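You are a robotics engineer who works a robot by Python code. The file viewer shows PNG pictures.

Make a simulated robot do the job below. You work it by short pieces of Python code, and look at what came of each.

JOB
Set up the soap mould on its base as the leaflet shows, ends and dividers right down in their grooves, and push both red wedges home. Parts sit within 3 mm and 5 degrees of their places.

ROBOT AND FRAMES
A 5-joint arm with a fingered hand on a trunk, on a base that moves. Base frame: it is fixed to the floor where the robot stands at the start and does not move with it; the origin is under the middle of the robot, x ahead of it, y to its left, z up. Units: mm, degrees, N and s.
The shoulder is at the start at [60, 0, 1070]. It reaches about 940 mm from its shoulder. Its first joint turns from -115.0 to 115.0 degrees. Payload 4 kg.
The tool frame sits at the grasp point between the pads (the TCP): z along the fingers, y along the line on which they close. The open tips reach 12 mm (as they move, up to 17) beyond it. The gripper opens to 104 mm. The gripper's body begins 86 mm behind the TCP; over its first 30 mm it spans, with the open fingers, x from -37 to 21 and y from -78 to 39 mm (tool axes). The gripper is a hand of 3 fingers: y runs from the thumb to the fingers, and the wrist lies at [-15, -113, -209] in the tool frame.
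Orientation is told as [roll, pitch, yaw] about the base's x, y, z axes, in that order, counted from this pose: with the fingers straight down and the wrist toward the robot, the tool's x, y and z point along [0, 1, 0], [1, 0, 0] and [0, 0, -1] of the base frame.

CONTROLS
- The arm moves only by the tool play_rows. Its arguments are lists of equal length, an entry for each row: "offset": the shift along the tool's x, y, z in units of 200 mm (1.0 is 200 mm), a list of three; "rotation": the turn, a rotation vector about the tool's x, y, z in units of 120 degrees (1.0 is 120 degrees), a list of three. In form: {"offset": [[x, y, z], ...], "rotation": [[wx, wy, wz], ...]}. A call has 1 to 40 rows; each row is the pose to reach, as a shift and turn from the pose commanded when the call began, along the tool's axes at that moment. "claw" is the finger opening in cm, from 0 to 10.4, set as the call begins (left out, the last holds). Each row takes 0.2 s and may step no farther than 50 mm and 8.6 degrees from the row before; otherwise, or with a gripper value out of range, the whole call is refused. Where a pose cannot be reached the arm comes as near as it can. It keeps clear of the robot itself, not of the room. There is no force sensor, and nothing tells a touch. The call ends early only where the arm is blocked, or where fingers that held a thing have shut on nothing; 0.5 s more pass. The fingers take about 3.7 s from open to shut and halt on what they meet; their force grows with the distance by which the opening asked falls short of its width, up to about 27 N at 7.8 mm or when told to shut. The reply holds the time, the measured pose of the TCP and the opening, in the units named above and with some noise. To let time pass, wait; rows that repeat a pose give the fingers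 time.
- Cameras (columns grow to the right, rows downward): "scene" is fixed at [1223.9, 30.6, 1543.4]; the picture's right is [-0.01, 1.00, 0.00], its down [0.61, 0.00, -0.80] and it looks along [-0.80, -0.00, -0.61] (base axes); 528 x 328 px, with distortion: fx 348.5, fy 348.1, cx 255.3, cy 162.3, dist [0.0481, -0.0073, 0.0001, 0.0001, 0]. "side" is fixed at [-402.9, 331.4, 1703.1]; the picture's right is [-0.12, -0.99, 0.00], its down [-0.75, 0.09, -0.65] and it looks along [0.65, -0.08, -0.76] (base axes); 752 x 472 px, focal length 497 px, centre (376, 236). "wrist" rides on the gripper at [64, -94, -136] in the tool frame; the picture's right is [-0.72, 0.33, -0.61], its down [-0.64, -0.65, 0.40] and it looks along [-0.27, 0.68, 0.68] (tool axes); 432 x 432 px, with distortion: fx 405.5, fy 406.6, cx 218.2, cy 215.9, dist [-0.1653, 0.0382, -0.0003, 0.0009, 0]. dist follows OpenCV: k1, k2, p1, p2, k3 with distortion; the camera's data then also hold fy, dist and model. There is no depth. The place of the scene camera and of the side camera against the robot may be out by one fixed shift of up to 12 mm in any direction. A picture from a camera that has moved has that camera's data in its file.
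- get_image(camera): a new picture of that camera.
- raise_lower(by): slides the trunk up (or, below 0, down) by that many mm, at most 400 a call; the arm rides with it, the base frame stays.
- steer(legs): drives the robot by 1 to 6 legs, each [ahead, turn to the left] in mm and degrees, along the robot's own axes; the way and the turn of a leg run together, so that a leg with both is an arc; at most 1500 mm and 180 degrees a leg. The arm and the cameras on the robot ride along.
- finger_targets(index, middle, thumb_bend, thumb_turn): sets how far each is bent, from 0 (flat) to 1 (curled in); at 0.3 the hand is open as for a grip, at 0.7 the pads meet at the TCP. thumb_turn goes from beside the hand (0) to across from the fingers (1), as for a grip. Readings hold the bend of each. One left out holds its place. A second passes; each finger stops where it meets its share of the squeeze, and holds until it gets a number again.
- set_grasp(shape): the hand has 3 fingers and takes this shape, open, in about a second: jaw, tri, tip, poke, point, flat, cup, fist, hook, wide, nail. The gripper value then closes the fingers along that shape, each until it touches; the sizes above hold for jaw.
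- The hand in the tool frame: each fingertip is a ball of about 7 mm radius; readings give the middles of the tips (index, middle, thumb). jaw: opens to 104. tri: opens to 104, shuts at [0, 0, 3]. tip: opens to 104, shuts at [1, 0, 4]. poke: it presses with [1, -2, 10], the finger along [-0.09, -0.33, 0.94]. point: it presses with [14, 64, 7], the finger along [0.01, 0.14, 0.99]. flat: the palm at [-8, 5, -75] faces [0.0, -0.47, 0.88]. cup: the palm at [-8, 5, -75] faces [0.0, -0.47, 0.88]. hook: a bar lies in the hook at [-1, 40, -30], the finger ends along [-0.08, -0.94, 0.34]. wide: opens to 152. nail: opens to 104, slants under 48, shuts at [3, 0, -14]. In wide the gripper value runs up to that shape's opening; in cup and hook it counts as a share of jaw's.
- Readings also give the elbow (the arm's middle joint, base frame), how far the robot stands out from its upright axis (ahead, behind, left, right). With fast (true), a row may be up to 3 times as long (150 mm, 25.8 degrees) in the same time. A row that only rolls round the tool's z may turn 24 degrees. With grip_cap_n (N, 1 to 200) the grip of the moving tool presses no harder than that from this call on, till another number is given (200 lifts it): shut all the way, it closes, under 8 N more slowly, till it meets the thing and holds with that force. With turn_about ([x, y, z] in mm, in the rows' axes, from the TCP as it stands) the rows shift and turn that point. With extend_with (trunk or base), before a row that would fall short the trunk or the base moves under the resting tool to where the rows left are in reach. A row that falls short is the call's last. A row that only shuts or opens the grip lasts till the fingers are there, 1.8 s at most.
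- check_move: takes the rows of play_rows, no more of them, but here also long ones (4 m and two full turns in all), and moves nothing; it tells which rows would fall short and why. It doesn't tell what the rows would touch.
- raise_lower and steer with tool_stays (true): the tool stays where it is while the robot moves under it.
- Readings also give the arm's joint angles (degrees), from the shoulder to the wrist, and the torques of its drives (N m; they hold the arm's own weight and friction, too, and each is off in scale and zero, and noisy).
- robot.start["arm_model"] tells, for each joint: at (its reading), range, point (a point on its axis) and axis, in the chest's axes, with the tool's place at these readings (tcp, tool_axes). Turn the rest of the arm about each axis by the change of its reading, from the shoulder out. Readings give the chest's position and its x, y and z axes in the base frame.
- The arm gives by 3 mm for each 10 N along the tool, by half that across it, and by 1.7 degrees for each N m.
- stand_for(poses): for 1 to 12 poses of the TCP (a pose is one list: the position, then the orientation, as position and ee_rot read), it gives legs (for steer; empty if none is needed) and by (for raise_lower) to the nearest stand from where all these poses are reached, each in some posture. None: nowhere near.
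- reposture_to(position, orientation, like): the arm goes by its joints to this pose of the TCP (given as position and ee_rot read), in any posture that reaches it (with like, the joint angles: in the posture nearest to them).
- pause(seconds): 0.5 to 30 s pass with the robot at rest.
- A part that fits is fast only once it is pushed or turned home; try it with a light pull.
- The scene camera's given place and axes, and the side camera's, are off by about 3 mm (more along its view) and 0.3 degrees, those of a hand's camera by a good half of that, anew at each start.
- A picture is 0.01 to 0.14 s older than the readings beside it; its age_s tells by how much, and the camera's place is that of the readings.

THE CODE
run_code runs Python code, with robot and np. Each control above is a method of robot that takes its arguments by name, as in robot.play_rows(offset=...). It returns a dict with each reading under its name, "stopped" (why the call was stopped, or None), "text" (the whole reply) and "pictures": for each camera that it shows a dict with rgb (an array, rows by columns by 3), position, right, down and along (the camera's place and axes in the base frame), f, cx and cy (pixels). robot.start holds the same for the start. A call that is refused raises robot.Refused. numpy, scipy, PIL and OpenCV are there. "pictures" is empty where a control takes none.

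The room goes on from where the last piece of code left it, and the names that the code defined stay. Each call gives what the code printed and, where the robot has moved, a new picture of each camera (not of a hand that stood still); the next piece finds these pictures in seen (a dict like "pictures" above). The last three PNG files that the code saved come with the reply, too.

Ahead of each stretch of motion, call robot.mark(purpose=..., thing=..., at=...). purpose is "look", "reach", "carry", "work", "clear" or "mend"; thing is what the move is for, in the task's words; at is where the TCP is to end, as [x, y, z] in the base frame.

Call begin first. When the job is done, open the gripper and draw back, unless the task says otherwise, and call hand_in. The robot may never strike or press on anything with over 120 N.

Request:
begin()

```text
The code runs in /workdir/runs/start0.
time: 0.0
position: [588.1, -331.2, 1019.7]
ee_rot: [0.4, 0.1, -34.2]
grip_width: 103.7
shape: jaw
bend: [0.3, 0.3, 0.3, 0.97]
fingertips: [[5.4, 58.0, 3.0], [-11.0, 58.7, 4.0], [-0.2, -58.7, 1.4]]
joint angles: [33.5, 25.3, 0.0, 92.6, 0.0, 25.2, 0.7]
joint torques: [1.15, -17.34, 0.91, -6.75, -0.09, -0.7, 0.11]
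elbow: [210.8, -98.4, 1363.2]
trunk travel left (down, up): [-583.0, 407.0]
robot x, y, heading: [1.6, 1.9, 0.3]
stands out: [651.0, 286.0, 326.0, 391.0]
chest position: [-1.1, -0.3, 1070.2]
chest axes: [[1.0, 0.0, 0.0], [0.0, 1.0, 0.0], [0.0, 0.0, 1.0]]
at 0 s; pictures: scene, wrist, side
```

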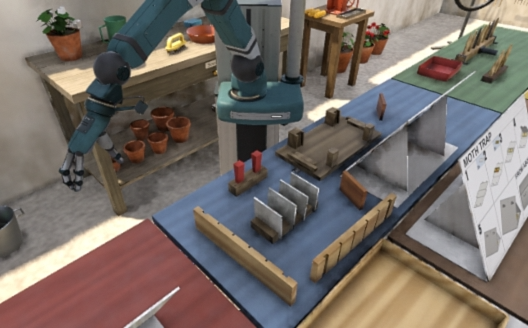

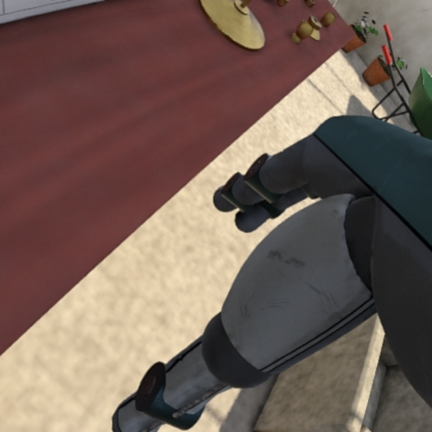

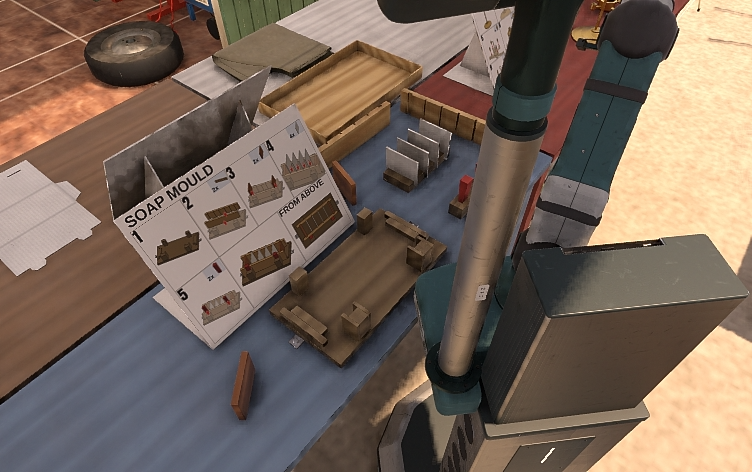

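```python
from PIL import Image
import cv2, os
print(robot.start.keys())
print(robot.start['arm_model'])
for k,v in robot.start['pictures'].items():
    print(k,{a:b for a,b in v.items() if a!='rgb'})
def crop(img,box,s,name):
    x0,y0,x1,y1=box
    c=cv2.resize(np.ascontiguousarray(img[y0:y1,x0:x1]),None,fx=s,fy=s,interpolation=cv2.INTER_CUBIC)
    Image.fromarray(c).save(name)
P0=robot.start['pictures']
crop(P0['side']['rgb'],(100,90,370,360),4,'a.png')
crop(P0['side']['rgb'],(220,170,480,430),4,'b.png')
crop(P0['scene']['rgb'],(170,80,430,320),4,'c.png')
```

```text
dict_keys(['stopped', 'text', 'time', 'position', 'ee_rot', 'grip_width', 'shape', 'bend', 'fingertips', 'joint angles', 'joint torques', 'elbow', 'trunk travel left (down, up)', 'robot x, y, heading', 'stands out', 'chest position', 'chest axes', 'pictures', 'arm_model'])
{'at': [33.54, 25.28, 0.0, 92.56, 0.0, 25.17, 0.68], 'range': [[-112.0, 112.0], [-18.0, 155.0], [0.0, 0.0], [2.0, 147.0], [0.0, 0.0], [-115.0, 115.0], [-172.0, 172.0]], 'point': [[60.0, 0.0, -99.9], [60.0, 0.0, 0.1], [96.2, -24.0, 92.1], [208.9, -98.7, 291.0], [307.1, -163.8, 271.1], [484.8, -281.6, 158.5], [520.0, -304.9, 102.6]], 'axis': [[0.0, 0.0, -1.0], [0.5525, 0.8335, 0.0], [0.0, 0.0, 0.0], [0.5525, 0.8335, 0.0], [0.0, 0.0, 0.0], [0.5525, 0.8335, 0.0], [0.5016, -0.3325, -0.7987]], 'slides': [False, False, False, False, False, False, False], 'tcp': [588.1, -331.5, -50.6], 'tool_axes': [[0.5604, 0.8282, 0.0072], [0.8282, -0.5604, -0.0001], [0.004, 0.006, -1.0]]}
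scene {'position': array([1223.9,   30.6, 1543.4]), 'right': array([-0.0055,  1.    ,  0.    ]), 'down': array([ 0.6058,  0.0033, -0.7956]), 'along': array([-0.7956, -0.0044, -0.6058]), 'f': 348.5, 'cx': 255.3, 'cy': 162.3, 'fy': 348.1, 'dist': array([ 0.0481, -0.0073,  0.0001,  0.0001,  0.    ]), 'model': 'radial', 'age_s': 0.108}
wrist {'position': array([ 543.3, -226.4, 1154.7]), 'right': array([-0.1343, -0.7825,  0.6079]), 'down': array([-0.8983, -0.1629, -0.408 ]), 'along': array([ 0.4183, -0.6009, -0.6812]), 'f': 405.5, 'cx': 218.2, 'cy': 215.9, 'fy': 406.6, 'dist': array([-0.1653,  0.0382, -0.0003,  0.0009,  0.    ]), 'model': 'radial', 'age_s': 0.104}
side {'position': array([-402.9,  331.4, 1703.1]), 'right': array([-0.1166, -0.9932,  0.    ]), 'down': array([-0.7535,  0.0885, -0.6515]), 'along': array([ 0.647 , -0.076 , -0.7587]), 'f': 496.8, 'cx': 376.0, 'cy': 236.0, 'age_s': 0.112}
at 0 s; pictures: a.png, b.png, c.png
```

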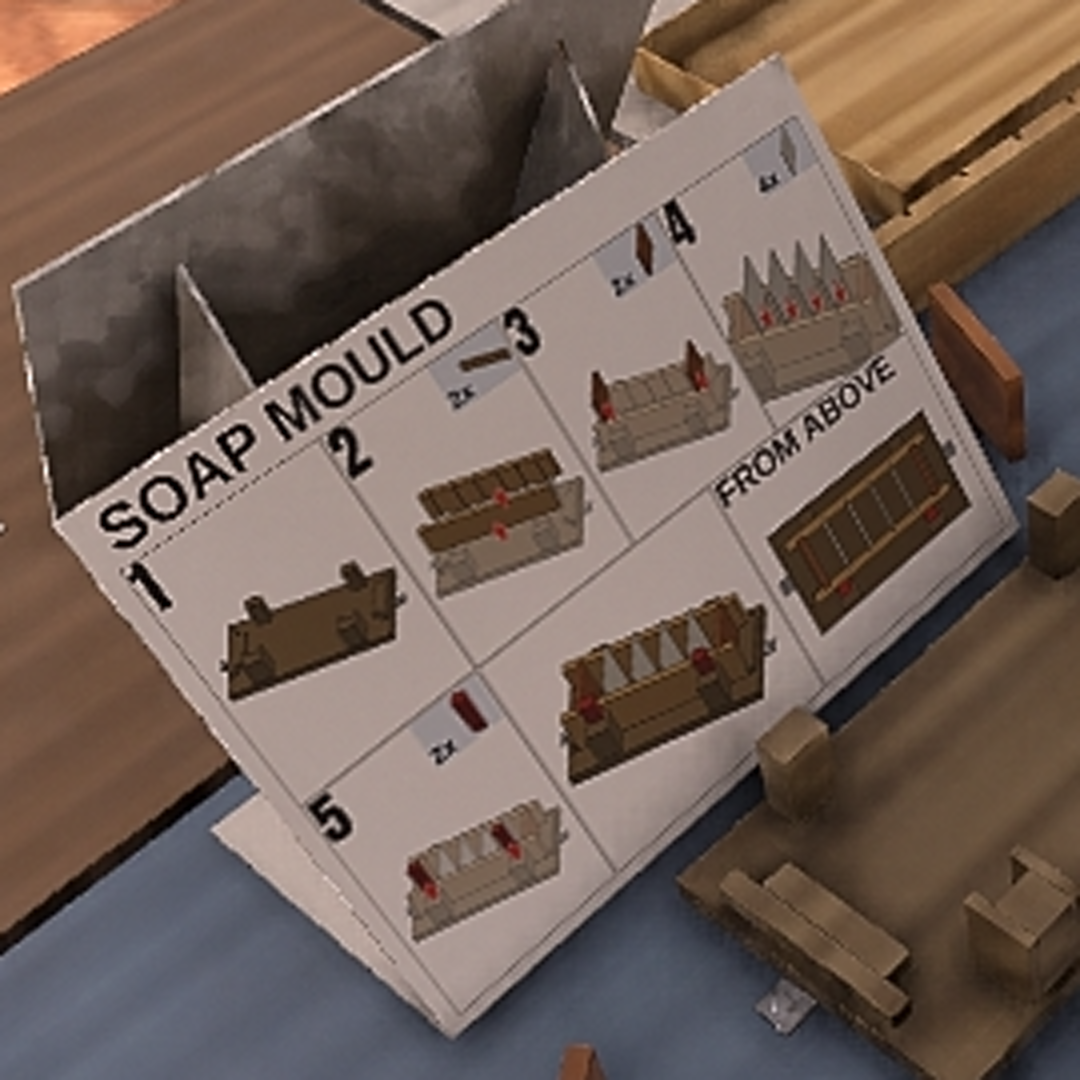

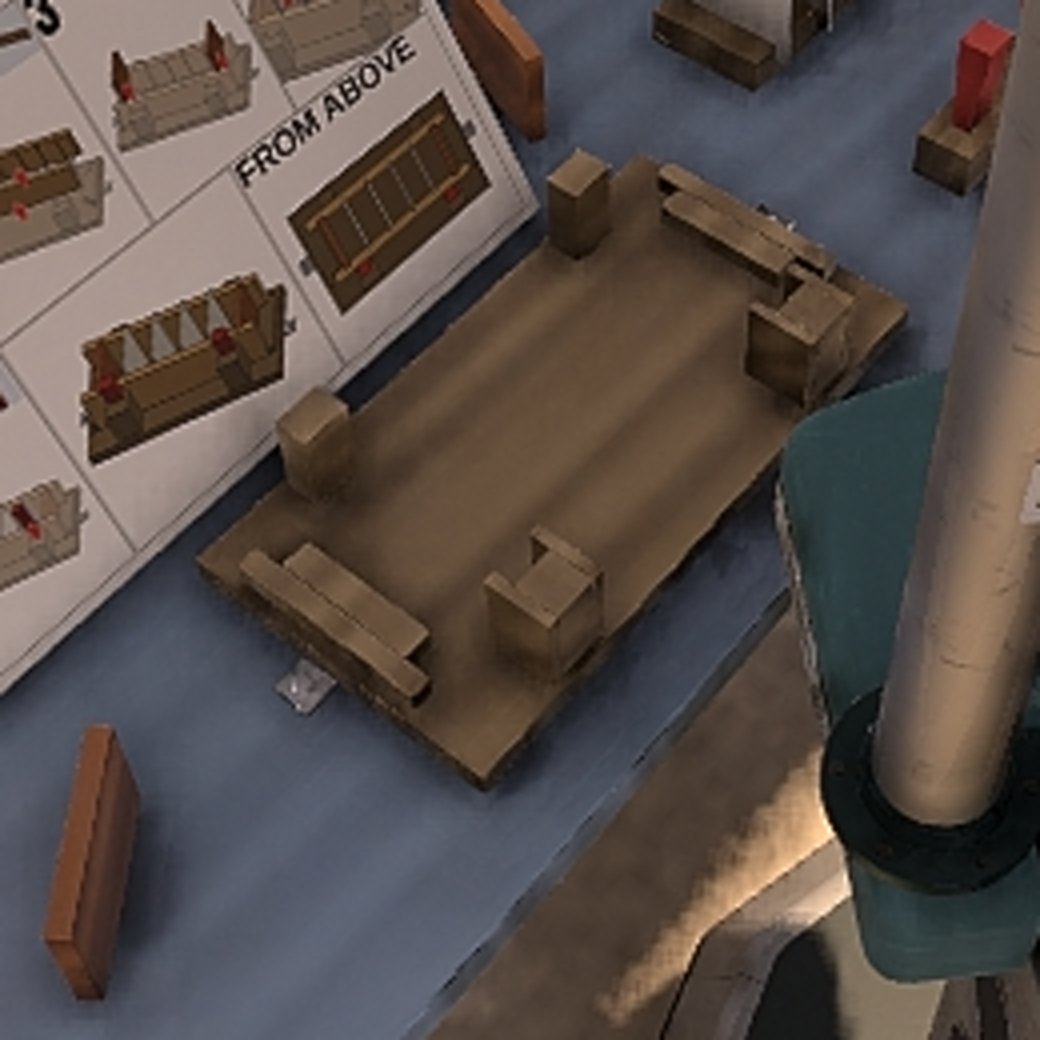

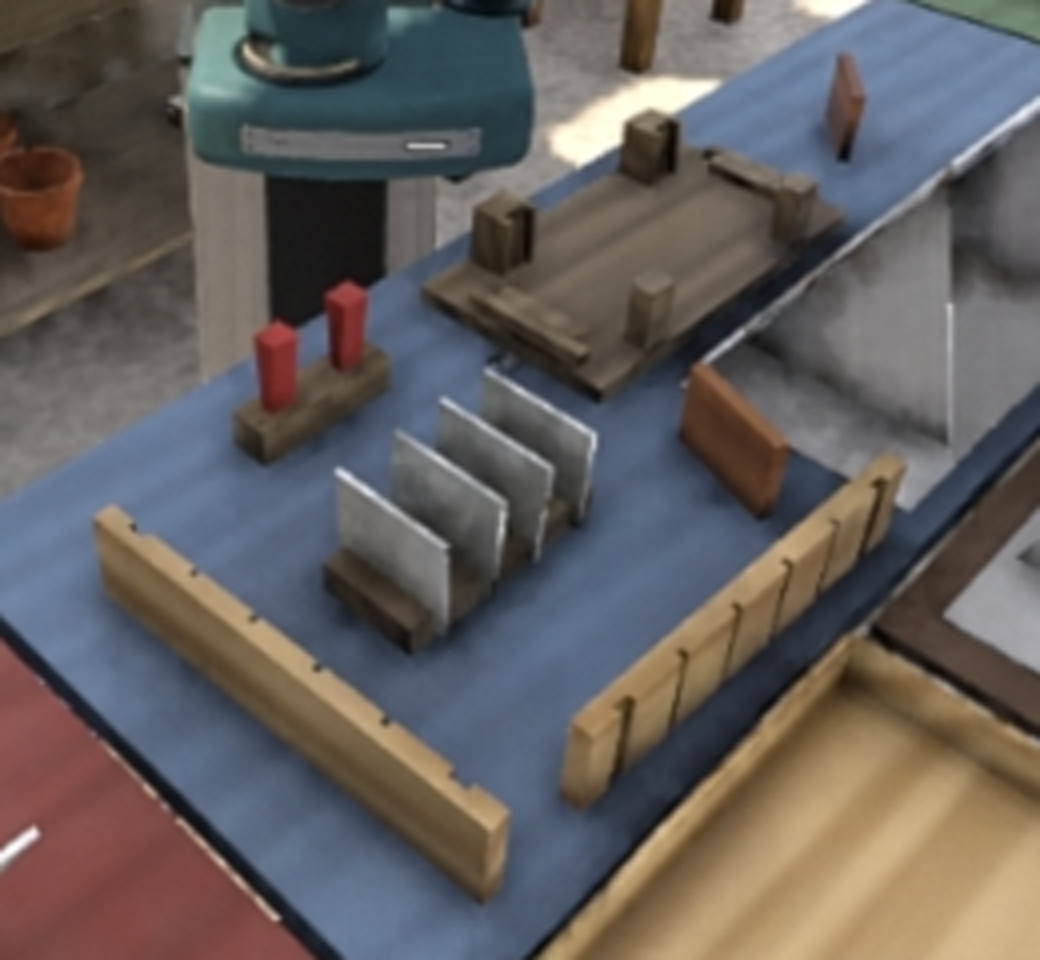

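```python
def grab(cam,n=8):
    ims=[]
    for i in range(n):
        r=robot.get_image(camera=cam)
        p=r['pictures'][cam]
        ims.append(p['rgb'].astype(np.float32))
    q=dict(p); q['rgb']=np.clip(np.mean(ims,0)+.5,0,255).astype(np.uint8); q['fl']=np.mean(ims,0); q['sd']=np.std(ims,0).mean()
    return q
S0=grab('scene',12); D0=grab('side',12)
print(S0['sd'],D0['sd'],S0['position'],D0['position'])
r=robot.get_image(camera='side'); print(r['text'])
def cropg(img,box,s,name,step=10,pts=None,gain=1.0):
    x0,y0,x1,y1=box
    c=cv2.resize(np.ascontiguousarray(img[y0:y1,x0:x1]).astype(np.float32),None,fx=s,fy=s,interpolation=cv2.INTER_CUBIC)
    c=np.clip(c*gain,0,255).astype(np.uint8)
    for x in range((x0//step+1)*step,x1,step):
        X=int((x-x0+.5)*s); cv2.line(c,(X,0),(X,8),(255,255,0),1); cv2.putText(c,str(x),(X-12,20),0,.38,(255,255,0),1)
    for y in range((y0//step+1)*step,y1,step):
        Y=int((y-y0+.5)*s); cv2.line(c,(0,Y),(8,Y),(255,255,0),1); cv2.putText(c,str(y),(10,Y+4),0,.38,(255,255,0),1)
    Image.fromarray(c).save(name)
cropg(D0['fl'],(140,210,310,340),7,'a.png',gain=1.4)
cropg(D0['fl'],(190,110,360,260),7,'b.png',gain=1.4)
cropg(D0['fl'],(310,80,500,230),6,'c.png',gain=1.4)
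```

```text
0.71692187 0.7031014 [1223.9   30.6 1543.4] [-402.9  331.4 1703.1]
taken
at 0 s; pictures: a.png, b.png, c.png
```

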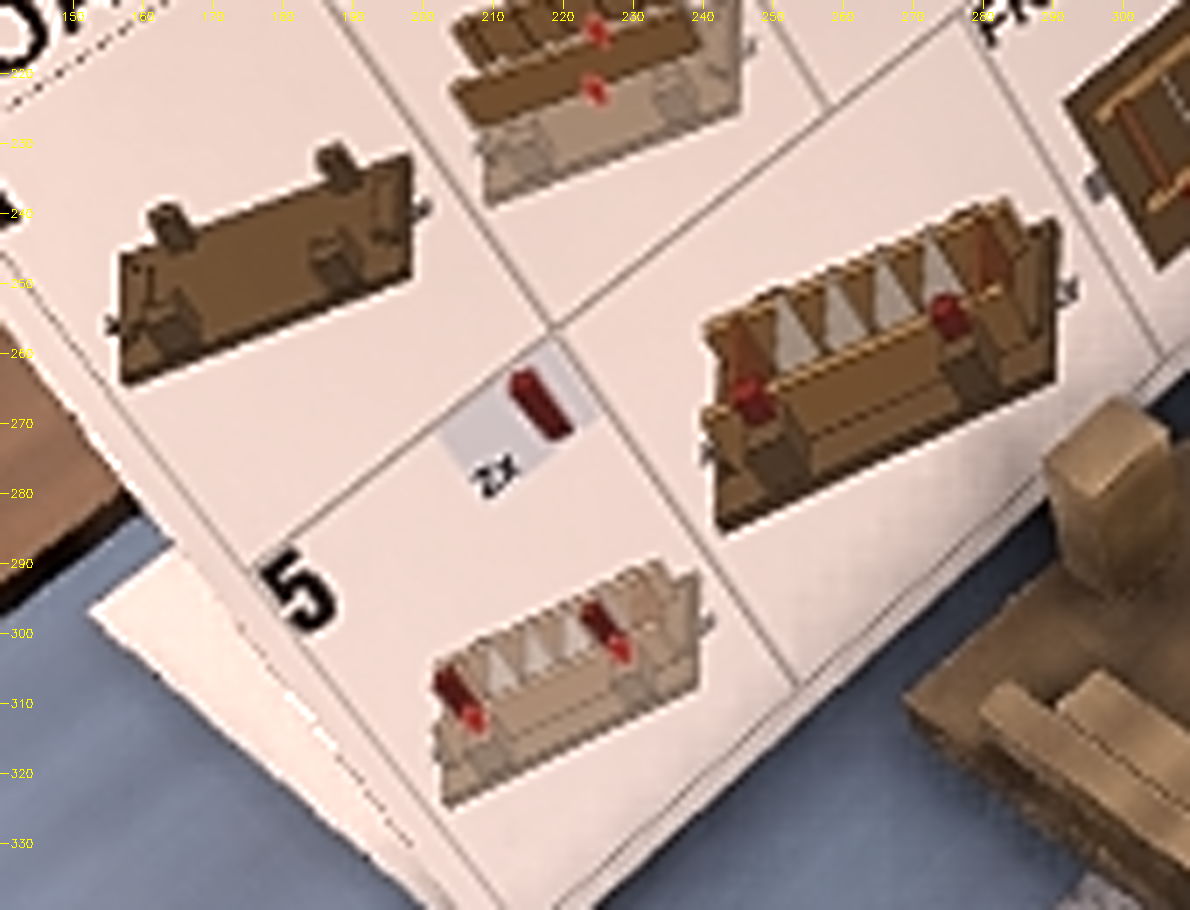

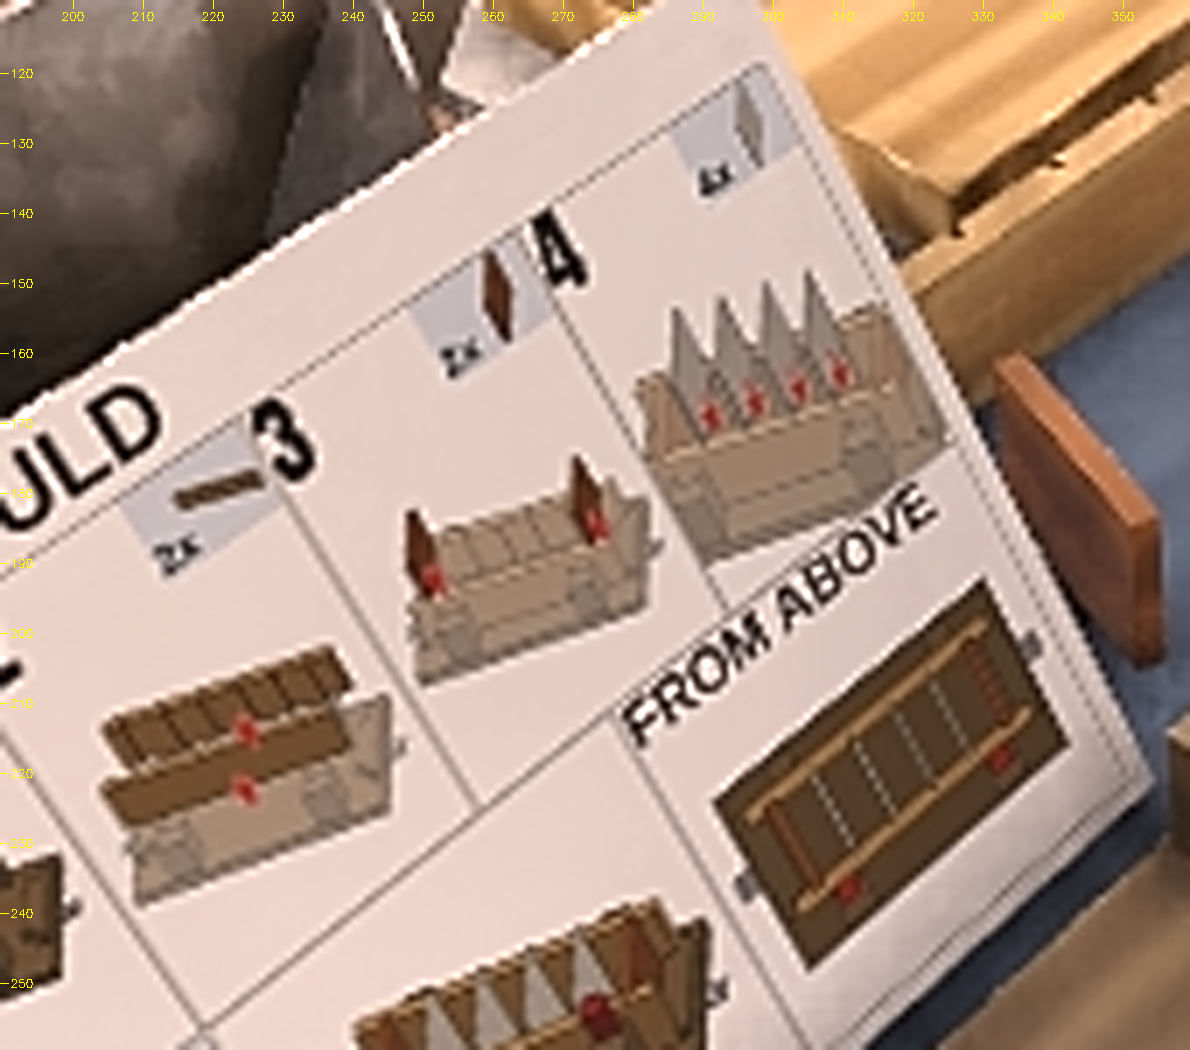

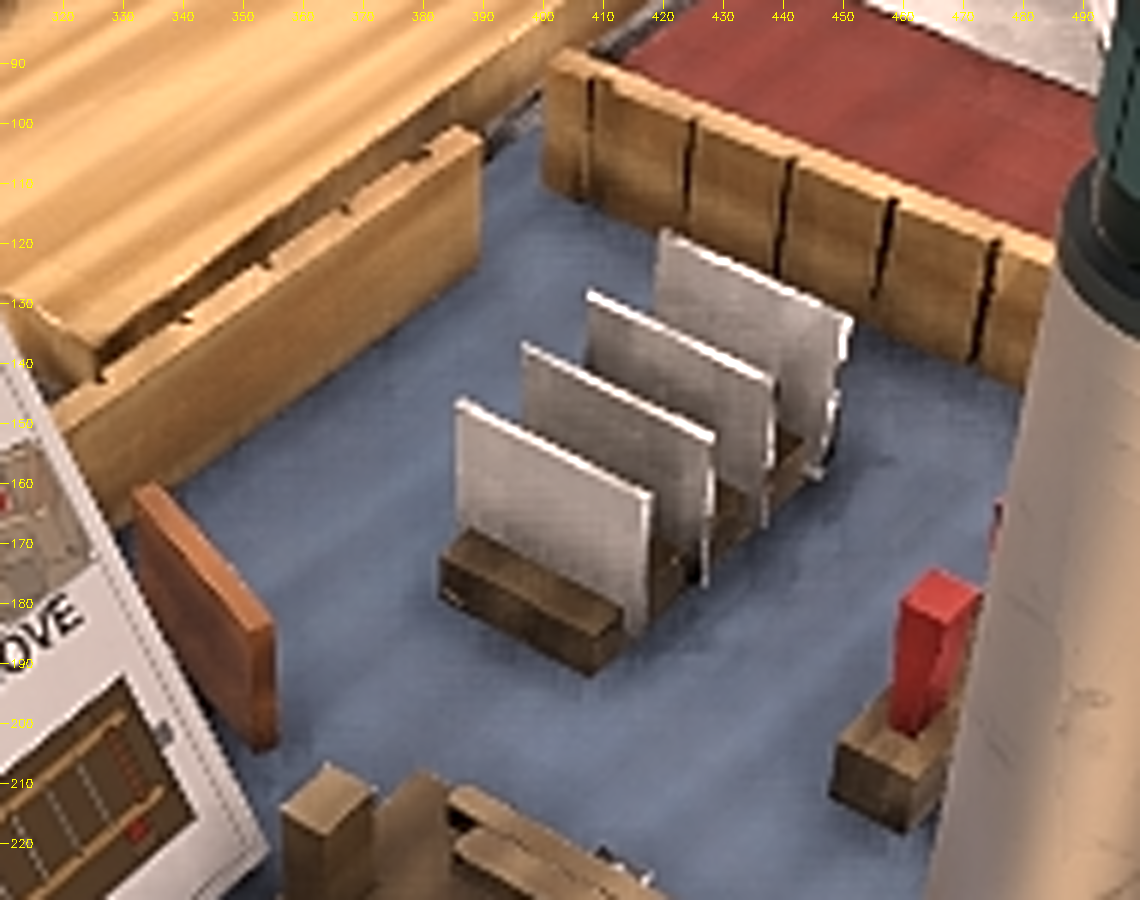

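```python
cropg(S0['fl'],(265,85,400,190),9,'a.png',gain=1.3)
cropg(S0['fl'],(185,140,330,260),8,'b.png',gain=1.2)
cropg(S0['fl'],(270,160,410,315),7,'c.png',gain=1.2)
```

```text
at 0 s; pictures: a.png, b.png, c.png
```

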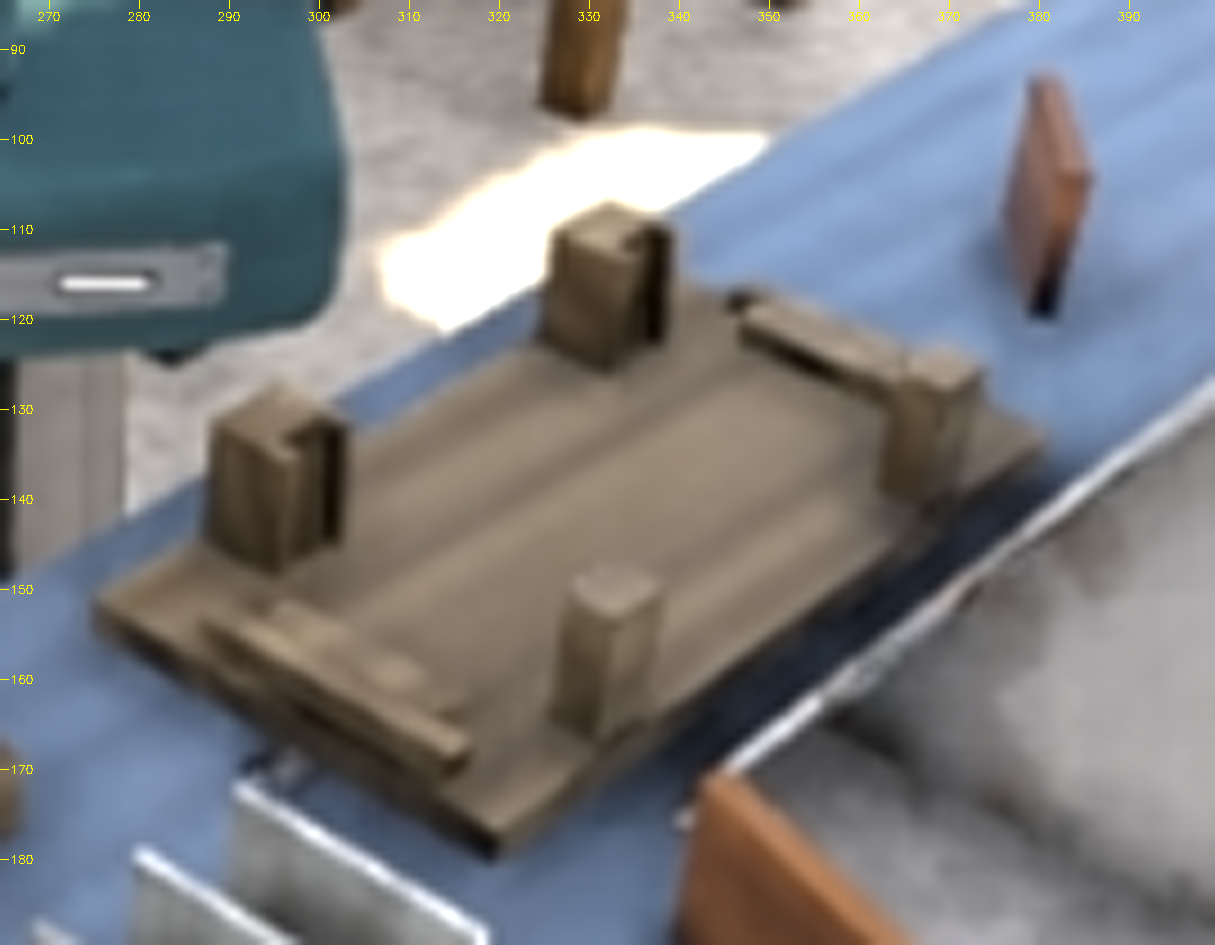

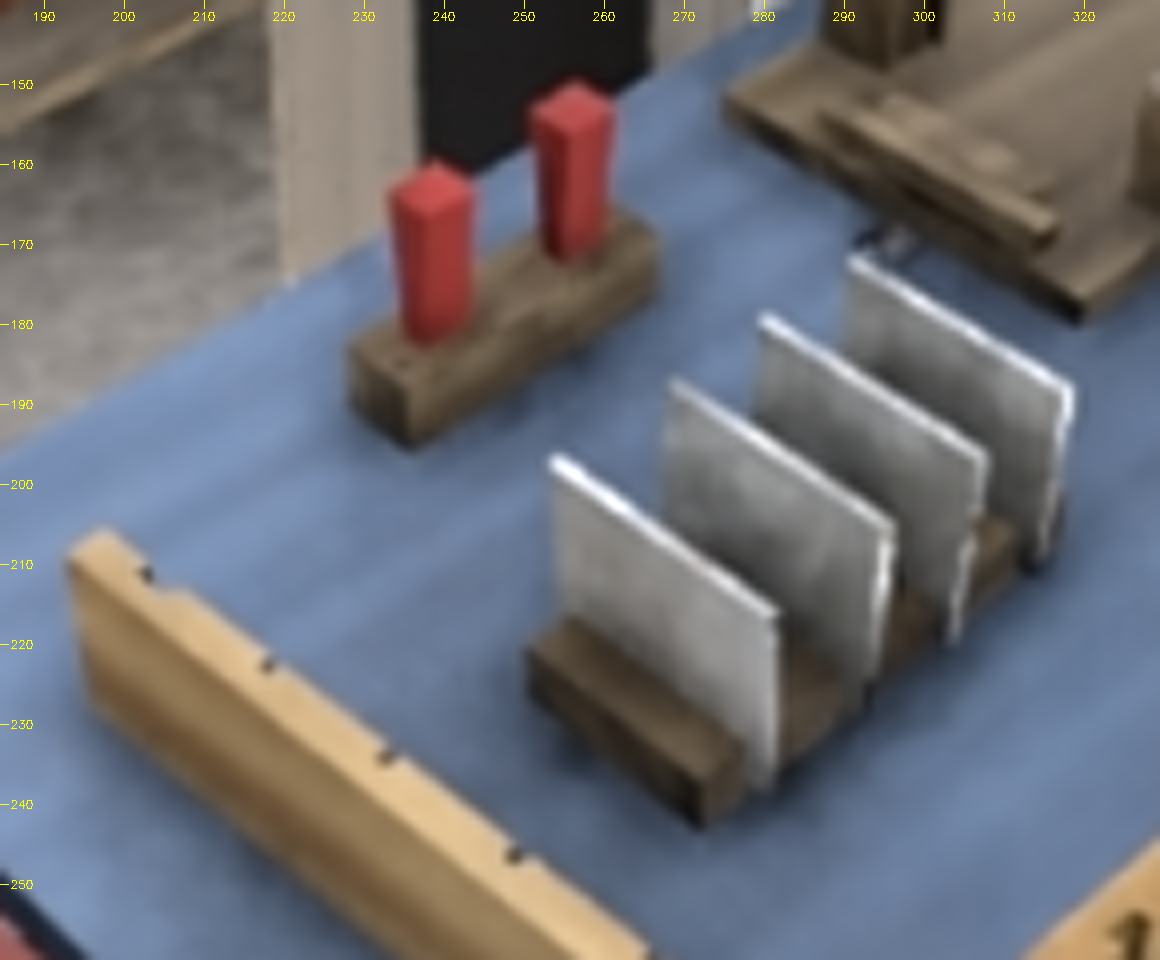

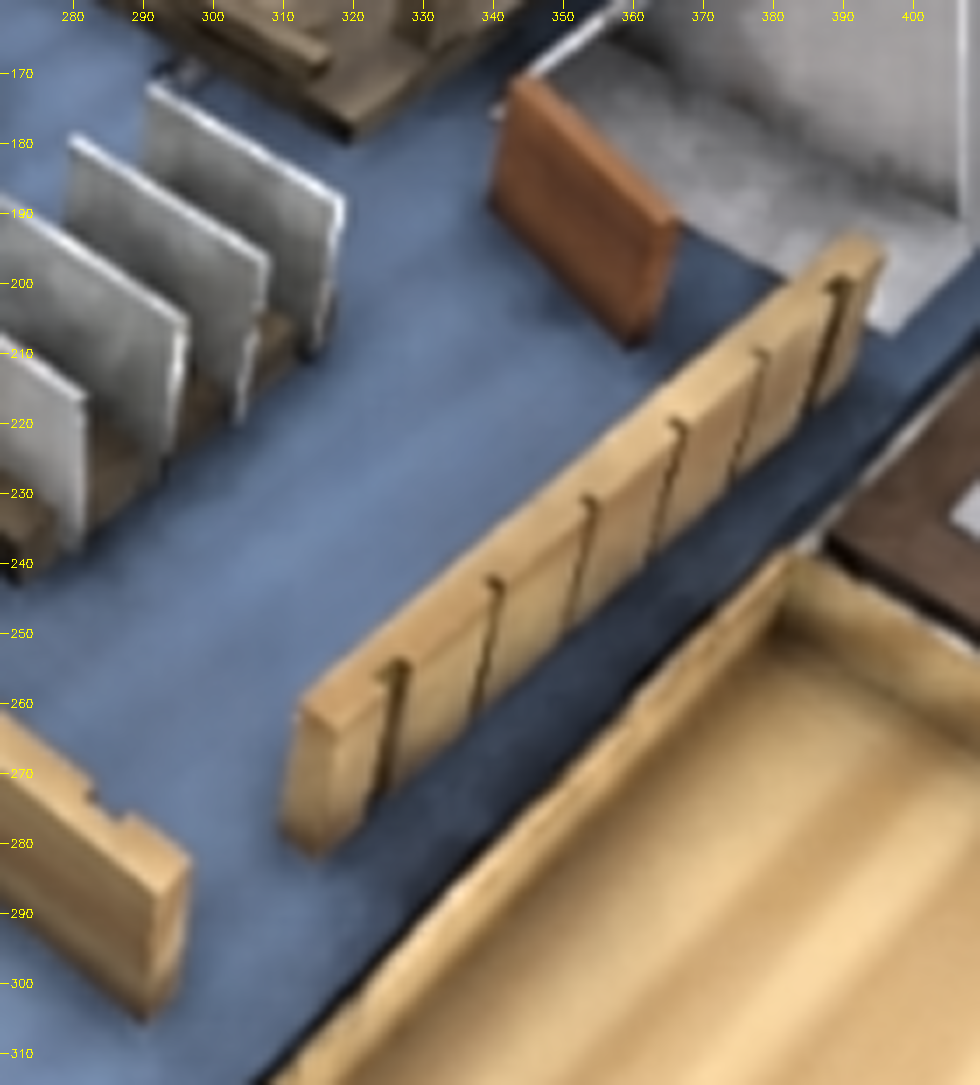

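```python
cropg(D0['fl'],(260,255,390,375),9,'a.png',gain=1.6)
cropg(D0['fl'],(345,195,465,290),10,'b.png',gain=1.6)
cropg(D0['fl'],(205,335,295,430),10,'c.png',gain=1.6)
```

```text
at 0 s; pictures: a.png, b.png, c.png
```

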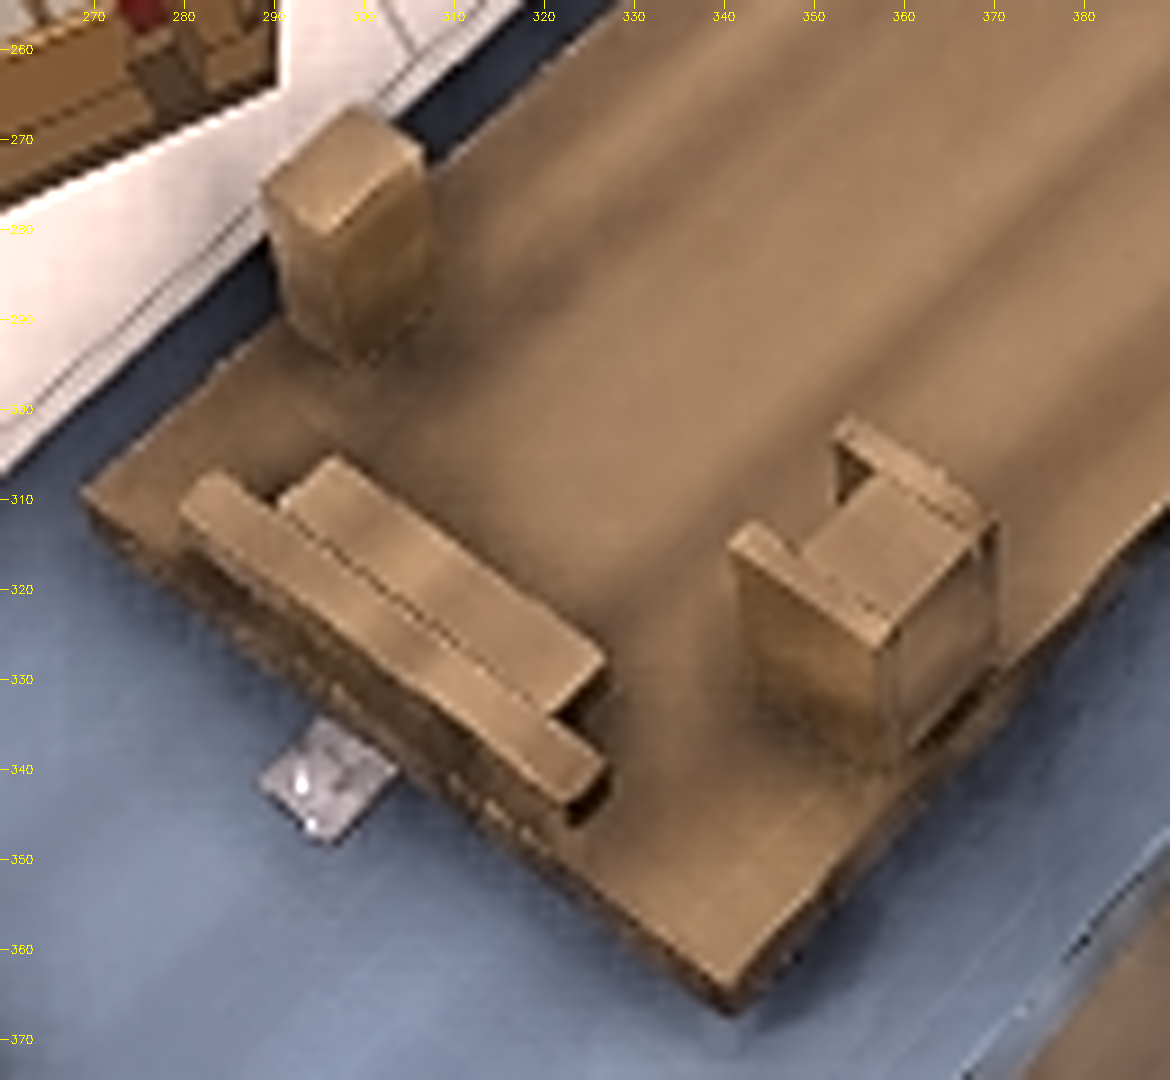

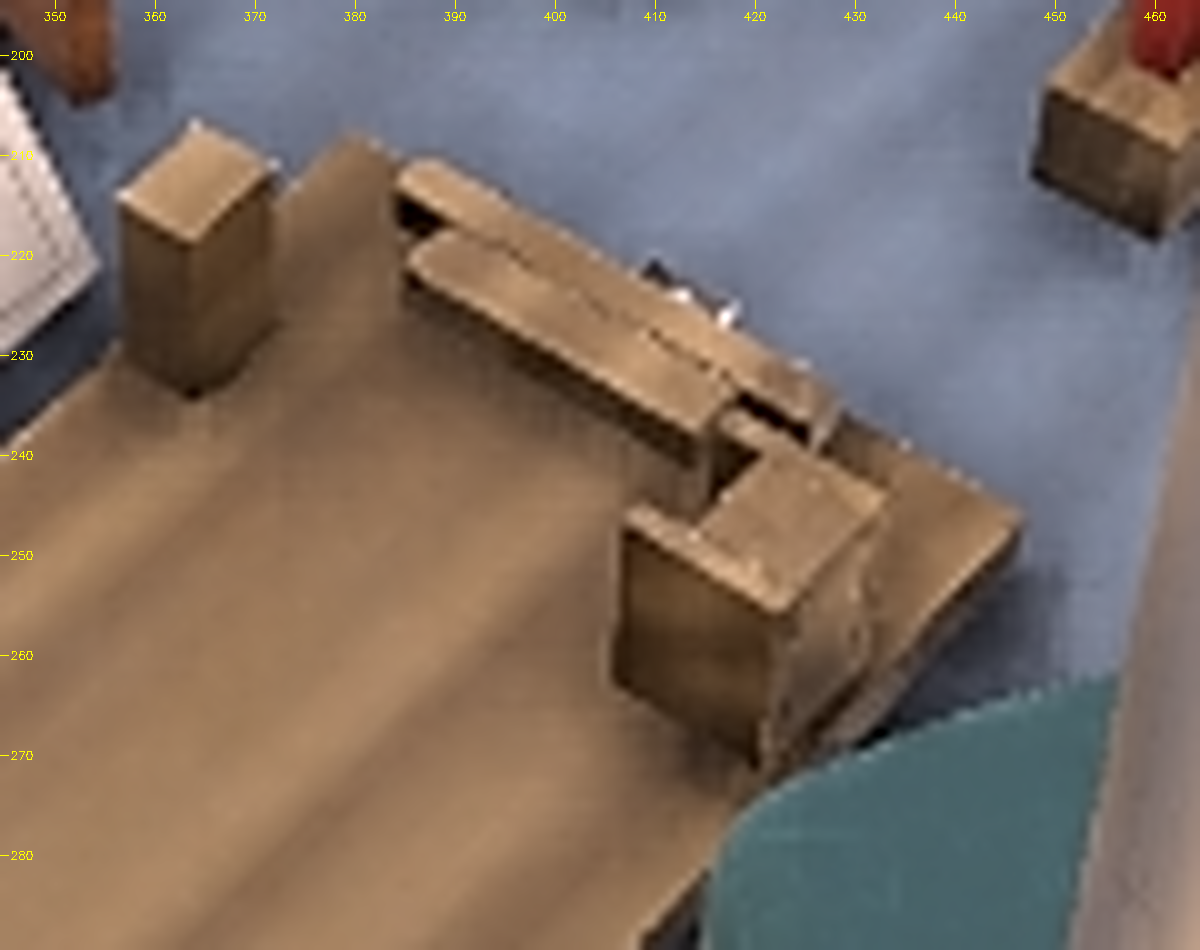

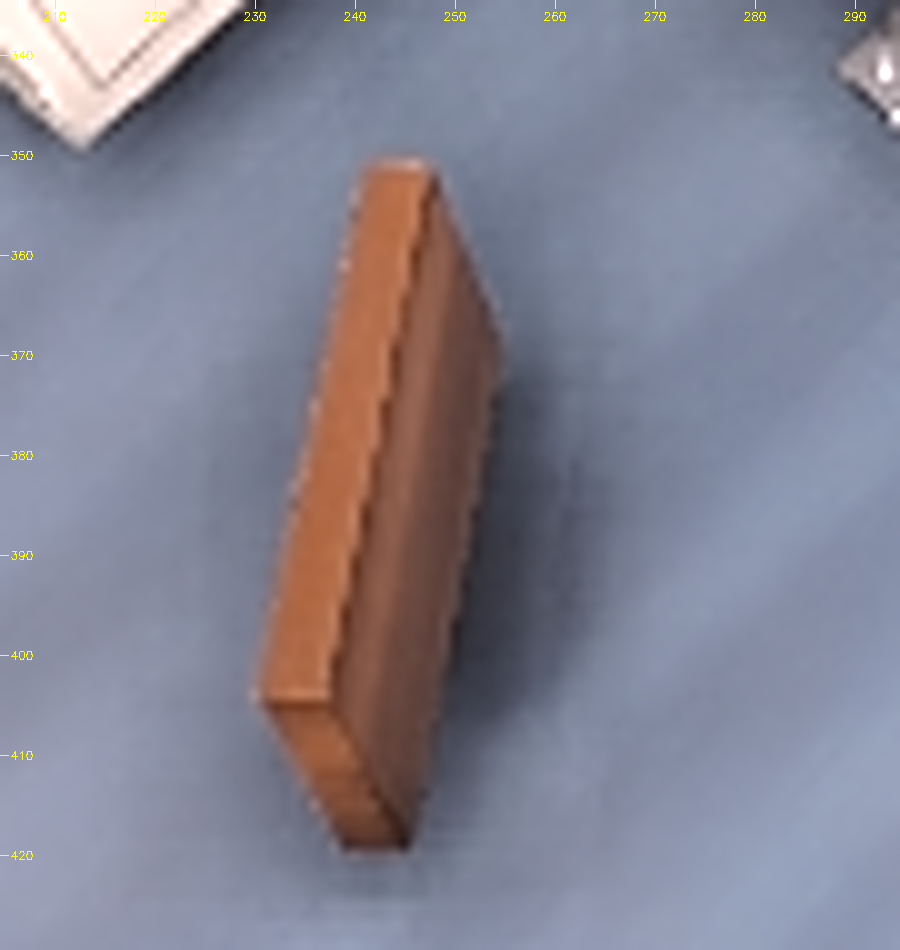

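```python
from scipy.spatial.transform import Rotation as Rot
from scipy.optimize import least_squares
np.set_printoptions(precision=2,suppress=True,linewidth=150)
def camR(c):
    R=np.array([c['right'],c['down'],c['along']],float)
    u,s,vt=np.linalg.svd(R); return u@vt
def camK(c): return np.array([[c['f'],0,c['cx']],[0,c.get('fy',c['f']),c['cy']],[0,0,1.]]), np.array(c.get('dist',np.zeros(5)),float)
def proj(c,P):
    P=np.atleast_2d(np.array(P,float)); q=(P-c['position'])@camR(c).T
    K,d=camK(c); x=q[:,0]/q[:,2]; y=q[:,1]/q[:,2]; r2=x*x+y*y
    k=1+d[0]*r2+d[1]*r2**2+d[4]*r2**3
    xd=x*k+2*d[2]*x*y+d[3]*(r2+2*x*x); yd=y*k+d[2]*(r2+2*y*y)+2*d[3]*x*y
    return np.c_[K[0,0]*xd+K[0,2],K[1,1]*yd+K[1,2]]
def ray(c,uv):
    K,d=camK(c)
    n=cv2.undistortPointsIter(np.array([[uv]],float),K,d,None,None,(cv2.TERM_CRITERIA_COUNT,50,1e-9))[0,0]
    v=camR(c).T@np.array([n[0],n[1],1]); return v/np.linalg.norm(v)
def onz(c,uv,z):
    v=ray(c,uv); return c['position']+v*(z-c['position'][2])/v[2]
def tri(obs):
    A=np.zeros((3,3));b=np.zeros(3)
    for c,uv in obs:
        v=ray(c,uv);M=np.eye(3)-np.outer(v,v);A+=M;b+=M@c['position']
    p=np.linalg.solve(A,b)
    return p,[proj(c,p)[0]-uv for c,uv in obs]
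def px(o,X,Y): return np.array([o[0]+X/o[2]-.5,o[1]+Y/o[2]-.5])
Sa=(265,85,9);Sb=(185,140,8);Sc=(270,160,7);Da=(260,255,9);Db=(345,195,10);Dc=(205,335,10);Dd=(310,80,6)
M={'base NR':(px(Sa,95,598),px(Db,1022,515)),'base FR':(px(Sa,497,835),px(Db,355,130)),'base FL':(px(Sa,1045,432),px(Da,80,490)),
'post FR':(px(Sa,612,587),px(Db,197,183)),'post FL':(px(Sa,942,367),px(Da,343,168)),
'endL a':(px(Sa,1045,76),px(Dc,293,703)),'endL b':(px(Sa,1075,178),px(Dc,402,160)),
'endR a':(px(Sc,520,75),px(Dd,260,628)),'endR b':(px(Sc,670,218),px(Dd,143,485)),
'd1 a':(px(Sb,850,258),px(Dd,652,497)),'d1 b':(px(Sb,1072,390),px(Dd,458,400)),
'd2 a':(px(Sb,762,317),px(Dd,714,440)),'d2 b':(px(Sb,987,457),px(Dd,523,344)),
'd3 a':(px(Sb,672,381),px(Dd,773,381)),'d3 b':(px(Sb,892,527),px(Dd,589,291)),
'd4 a':(px(Sb,552,457),px(Dd,851,320)),'d4 b':(px(Sb,777,613),px(Dd,662,232)),
'w1':(px(Sb,573,104),px(Dd,940,597)),
'sideA end':(px(Sc,320,712),px(Dd,467,133)),'sideB end':(px(Sc,172,875),px(Dd,558,55)),
'sideA bot':(px(Sc,280,832),px(Dd,480,265)),
'wh bot':(px(Sb,660,290),px(Dd,830,795)),
}
for k,(a,b) in M.items():
    p,e=tri([(S0,a),(D0,b)]);print(k,p,e)
```

```text
base NR [267.05  94.2  862.55] [array([0.7 , 0.15]), array([ 1.11, -0.06])]
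base FR [401.84 225.2  860.46] [array([0.74, 0.06]), array([0.94, 0.08])]
base FL [148.92 479.08 862.47] [array([ 0.61, -0.08]), array([1.02, 0.25])]
post FR [335.66 268.   917.13] [array([0.82, 0.02]), array([1.13, 0.14])]
post FL [189.64 415.72 917.2 ] [array([ 0.22, -0.02]), array([0.36, 0.08])]
endL a [-61.52 523.28 914.88] [array([-0.04,  0.01]), array([-0.1 , -0.02])]
endL b [ 34.01 510.17 915.1 ] [array([ 0.18, -0.03]), array([0.35, 0.09])]
endR a [432.47 284.53 913.04] [array([0.89, 0.01]), array([1.06, 0.17])]
endR b [520.37 324.19 913.31] [array([ 0.92, -0.03]), array([0.95, 0.22])]
d1 a [466.94 127.53 933.84] [array([0.86, 0.14]), array([ 1.03, -0.01])]
d1 b [534.66 195.11 933.25] [array([0.87, 0.07]), array([0.93, 0.08])]
d2 a [498.63  96.15 933.2 ] [array([1.17, 0.22]), array([ 1.36, -0.06])]
d2 b [567.2  163.72 933.26] [array([0.97, 0.11]), array([0.99, 0.05])]
d3 a [532.09  65.17 933.39] [array([1.35, 0.29]), array([ 1.5 , -0.11])]
d3 b [599.2  130.9  933.12] [array([1.1 , 0.16]), array([1.09, 0.02])]
d4 a [568.32  25.43 932.79] [array([1.19, 0.3 ]), array([ 1.28, -0.15])]
d4 b [636.18  93.29 933.09] [array([1.17, 0.21]), array([ 1.11, -0.03])]
w1 [389.04  31.73 942.94] [array([1.12, 0.31]), array([ 1.55, -0.2 ])]
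sideA end [748.7  161.5  911.48] [array([1.62, 0.2 ]), array([1.26, 0.11])]
sideB end [806.17 110.76 911.61] [array([1.7 , 0.28]), array([1.23, 0.04])]
sideA bot [743.52 155.42 841.78] [array([1.23, 0.17]), array([0.99, 0.08])]
wh bot [380.93  65.3  847.88] [array([0.86, 0.2 ]), array([ 1.18, -0.08])]
at 0 s; pictures: none, as the robot has not moved
```

```python
cropg(D0['fl'],(340,170,752,472),3,'a.png',step=20,gain=1.6)
cropg(S0['fl'],(0,0,330,260),4,'b.png',step=20,gain=1.2)
cropg(D0['fl'],(360,0,752,270),3,'c.png',step=20,gain=1.3)
U=np.array([1,1,0])/2**.5;V=np.array([-1,1,0])/2**.5;Z=np.array([0,0,1.])
T=np.array([U,V,Z])
def uv(p): return np.array(p)@T.T
def xy(q): return np.array(q)@T
for k,(a,b) in M.items():
    p,e=tri([(S0,a),(D0,b)]);print(k,uv(p))
for p in [(152,217),(200,190),(392,79),(260,325)]: print('edge',uv(onz(S0,p,848)))
for p in [(323,430),(417,318),(290,470)]: print('edge',uv(onz(D0,p,848)))
```

```text
base NR [ 255.44 -122.22  862.55]
base FR [ 443.38 -124.9   860.46]
base FL [444.06 233.45 862.47]
post FR [426.86 -47.84 917.13]
post FL [428.06 159.87 917.2 ]
endL a [326.51 413.51 914.88]
endL b [384.8  336.69 915.1 ]
endR a [ 507.   -104.61  913.04]
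endR b [ 597.19 -138.72  913.31]
d1 a [ 420.35 -240.    933.84]
d1 b [ 516.02 -240.1   933.25]
d2 a [ 420.58 -284.6   933.2 ]
d2 b [ 516.84 -285.3   933.26]
d3 a [ 422.32 -330.16  933.39]
d3 b [ 516.25 -331.14  933.12]
d4 a [ 419.85 -383.88  932.79]
d4 b [ 515.81 -383.88  933.09]
w1 [ 297.53 -252.66  942.94]
sideA end [ 643.6  -415.21  911.48]
sideB end [ 648.36 -491.73  911.61]
sideA bot [ 635.65 -415.85  841.78]
wh bot [ 315.53 -223.18  847.88]
edge [ 214.95 -574.05  848.  ]
edge [ 218.84 -414.54  848.  ]
edge [229.41 717.3  848.  ]
edge [ 632.16 -578.31  848.  ]
edge [205.93 339.76 848.  ]
edge [207.49  61.06 848.  ]
edge [204.75 420.11 848.  ]
at 0 s; pictures: a.png, b.png, c.png
```

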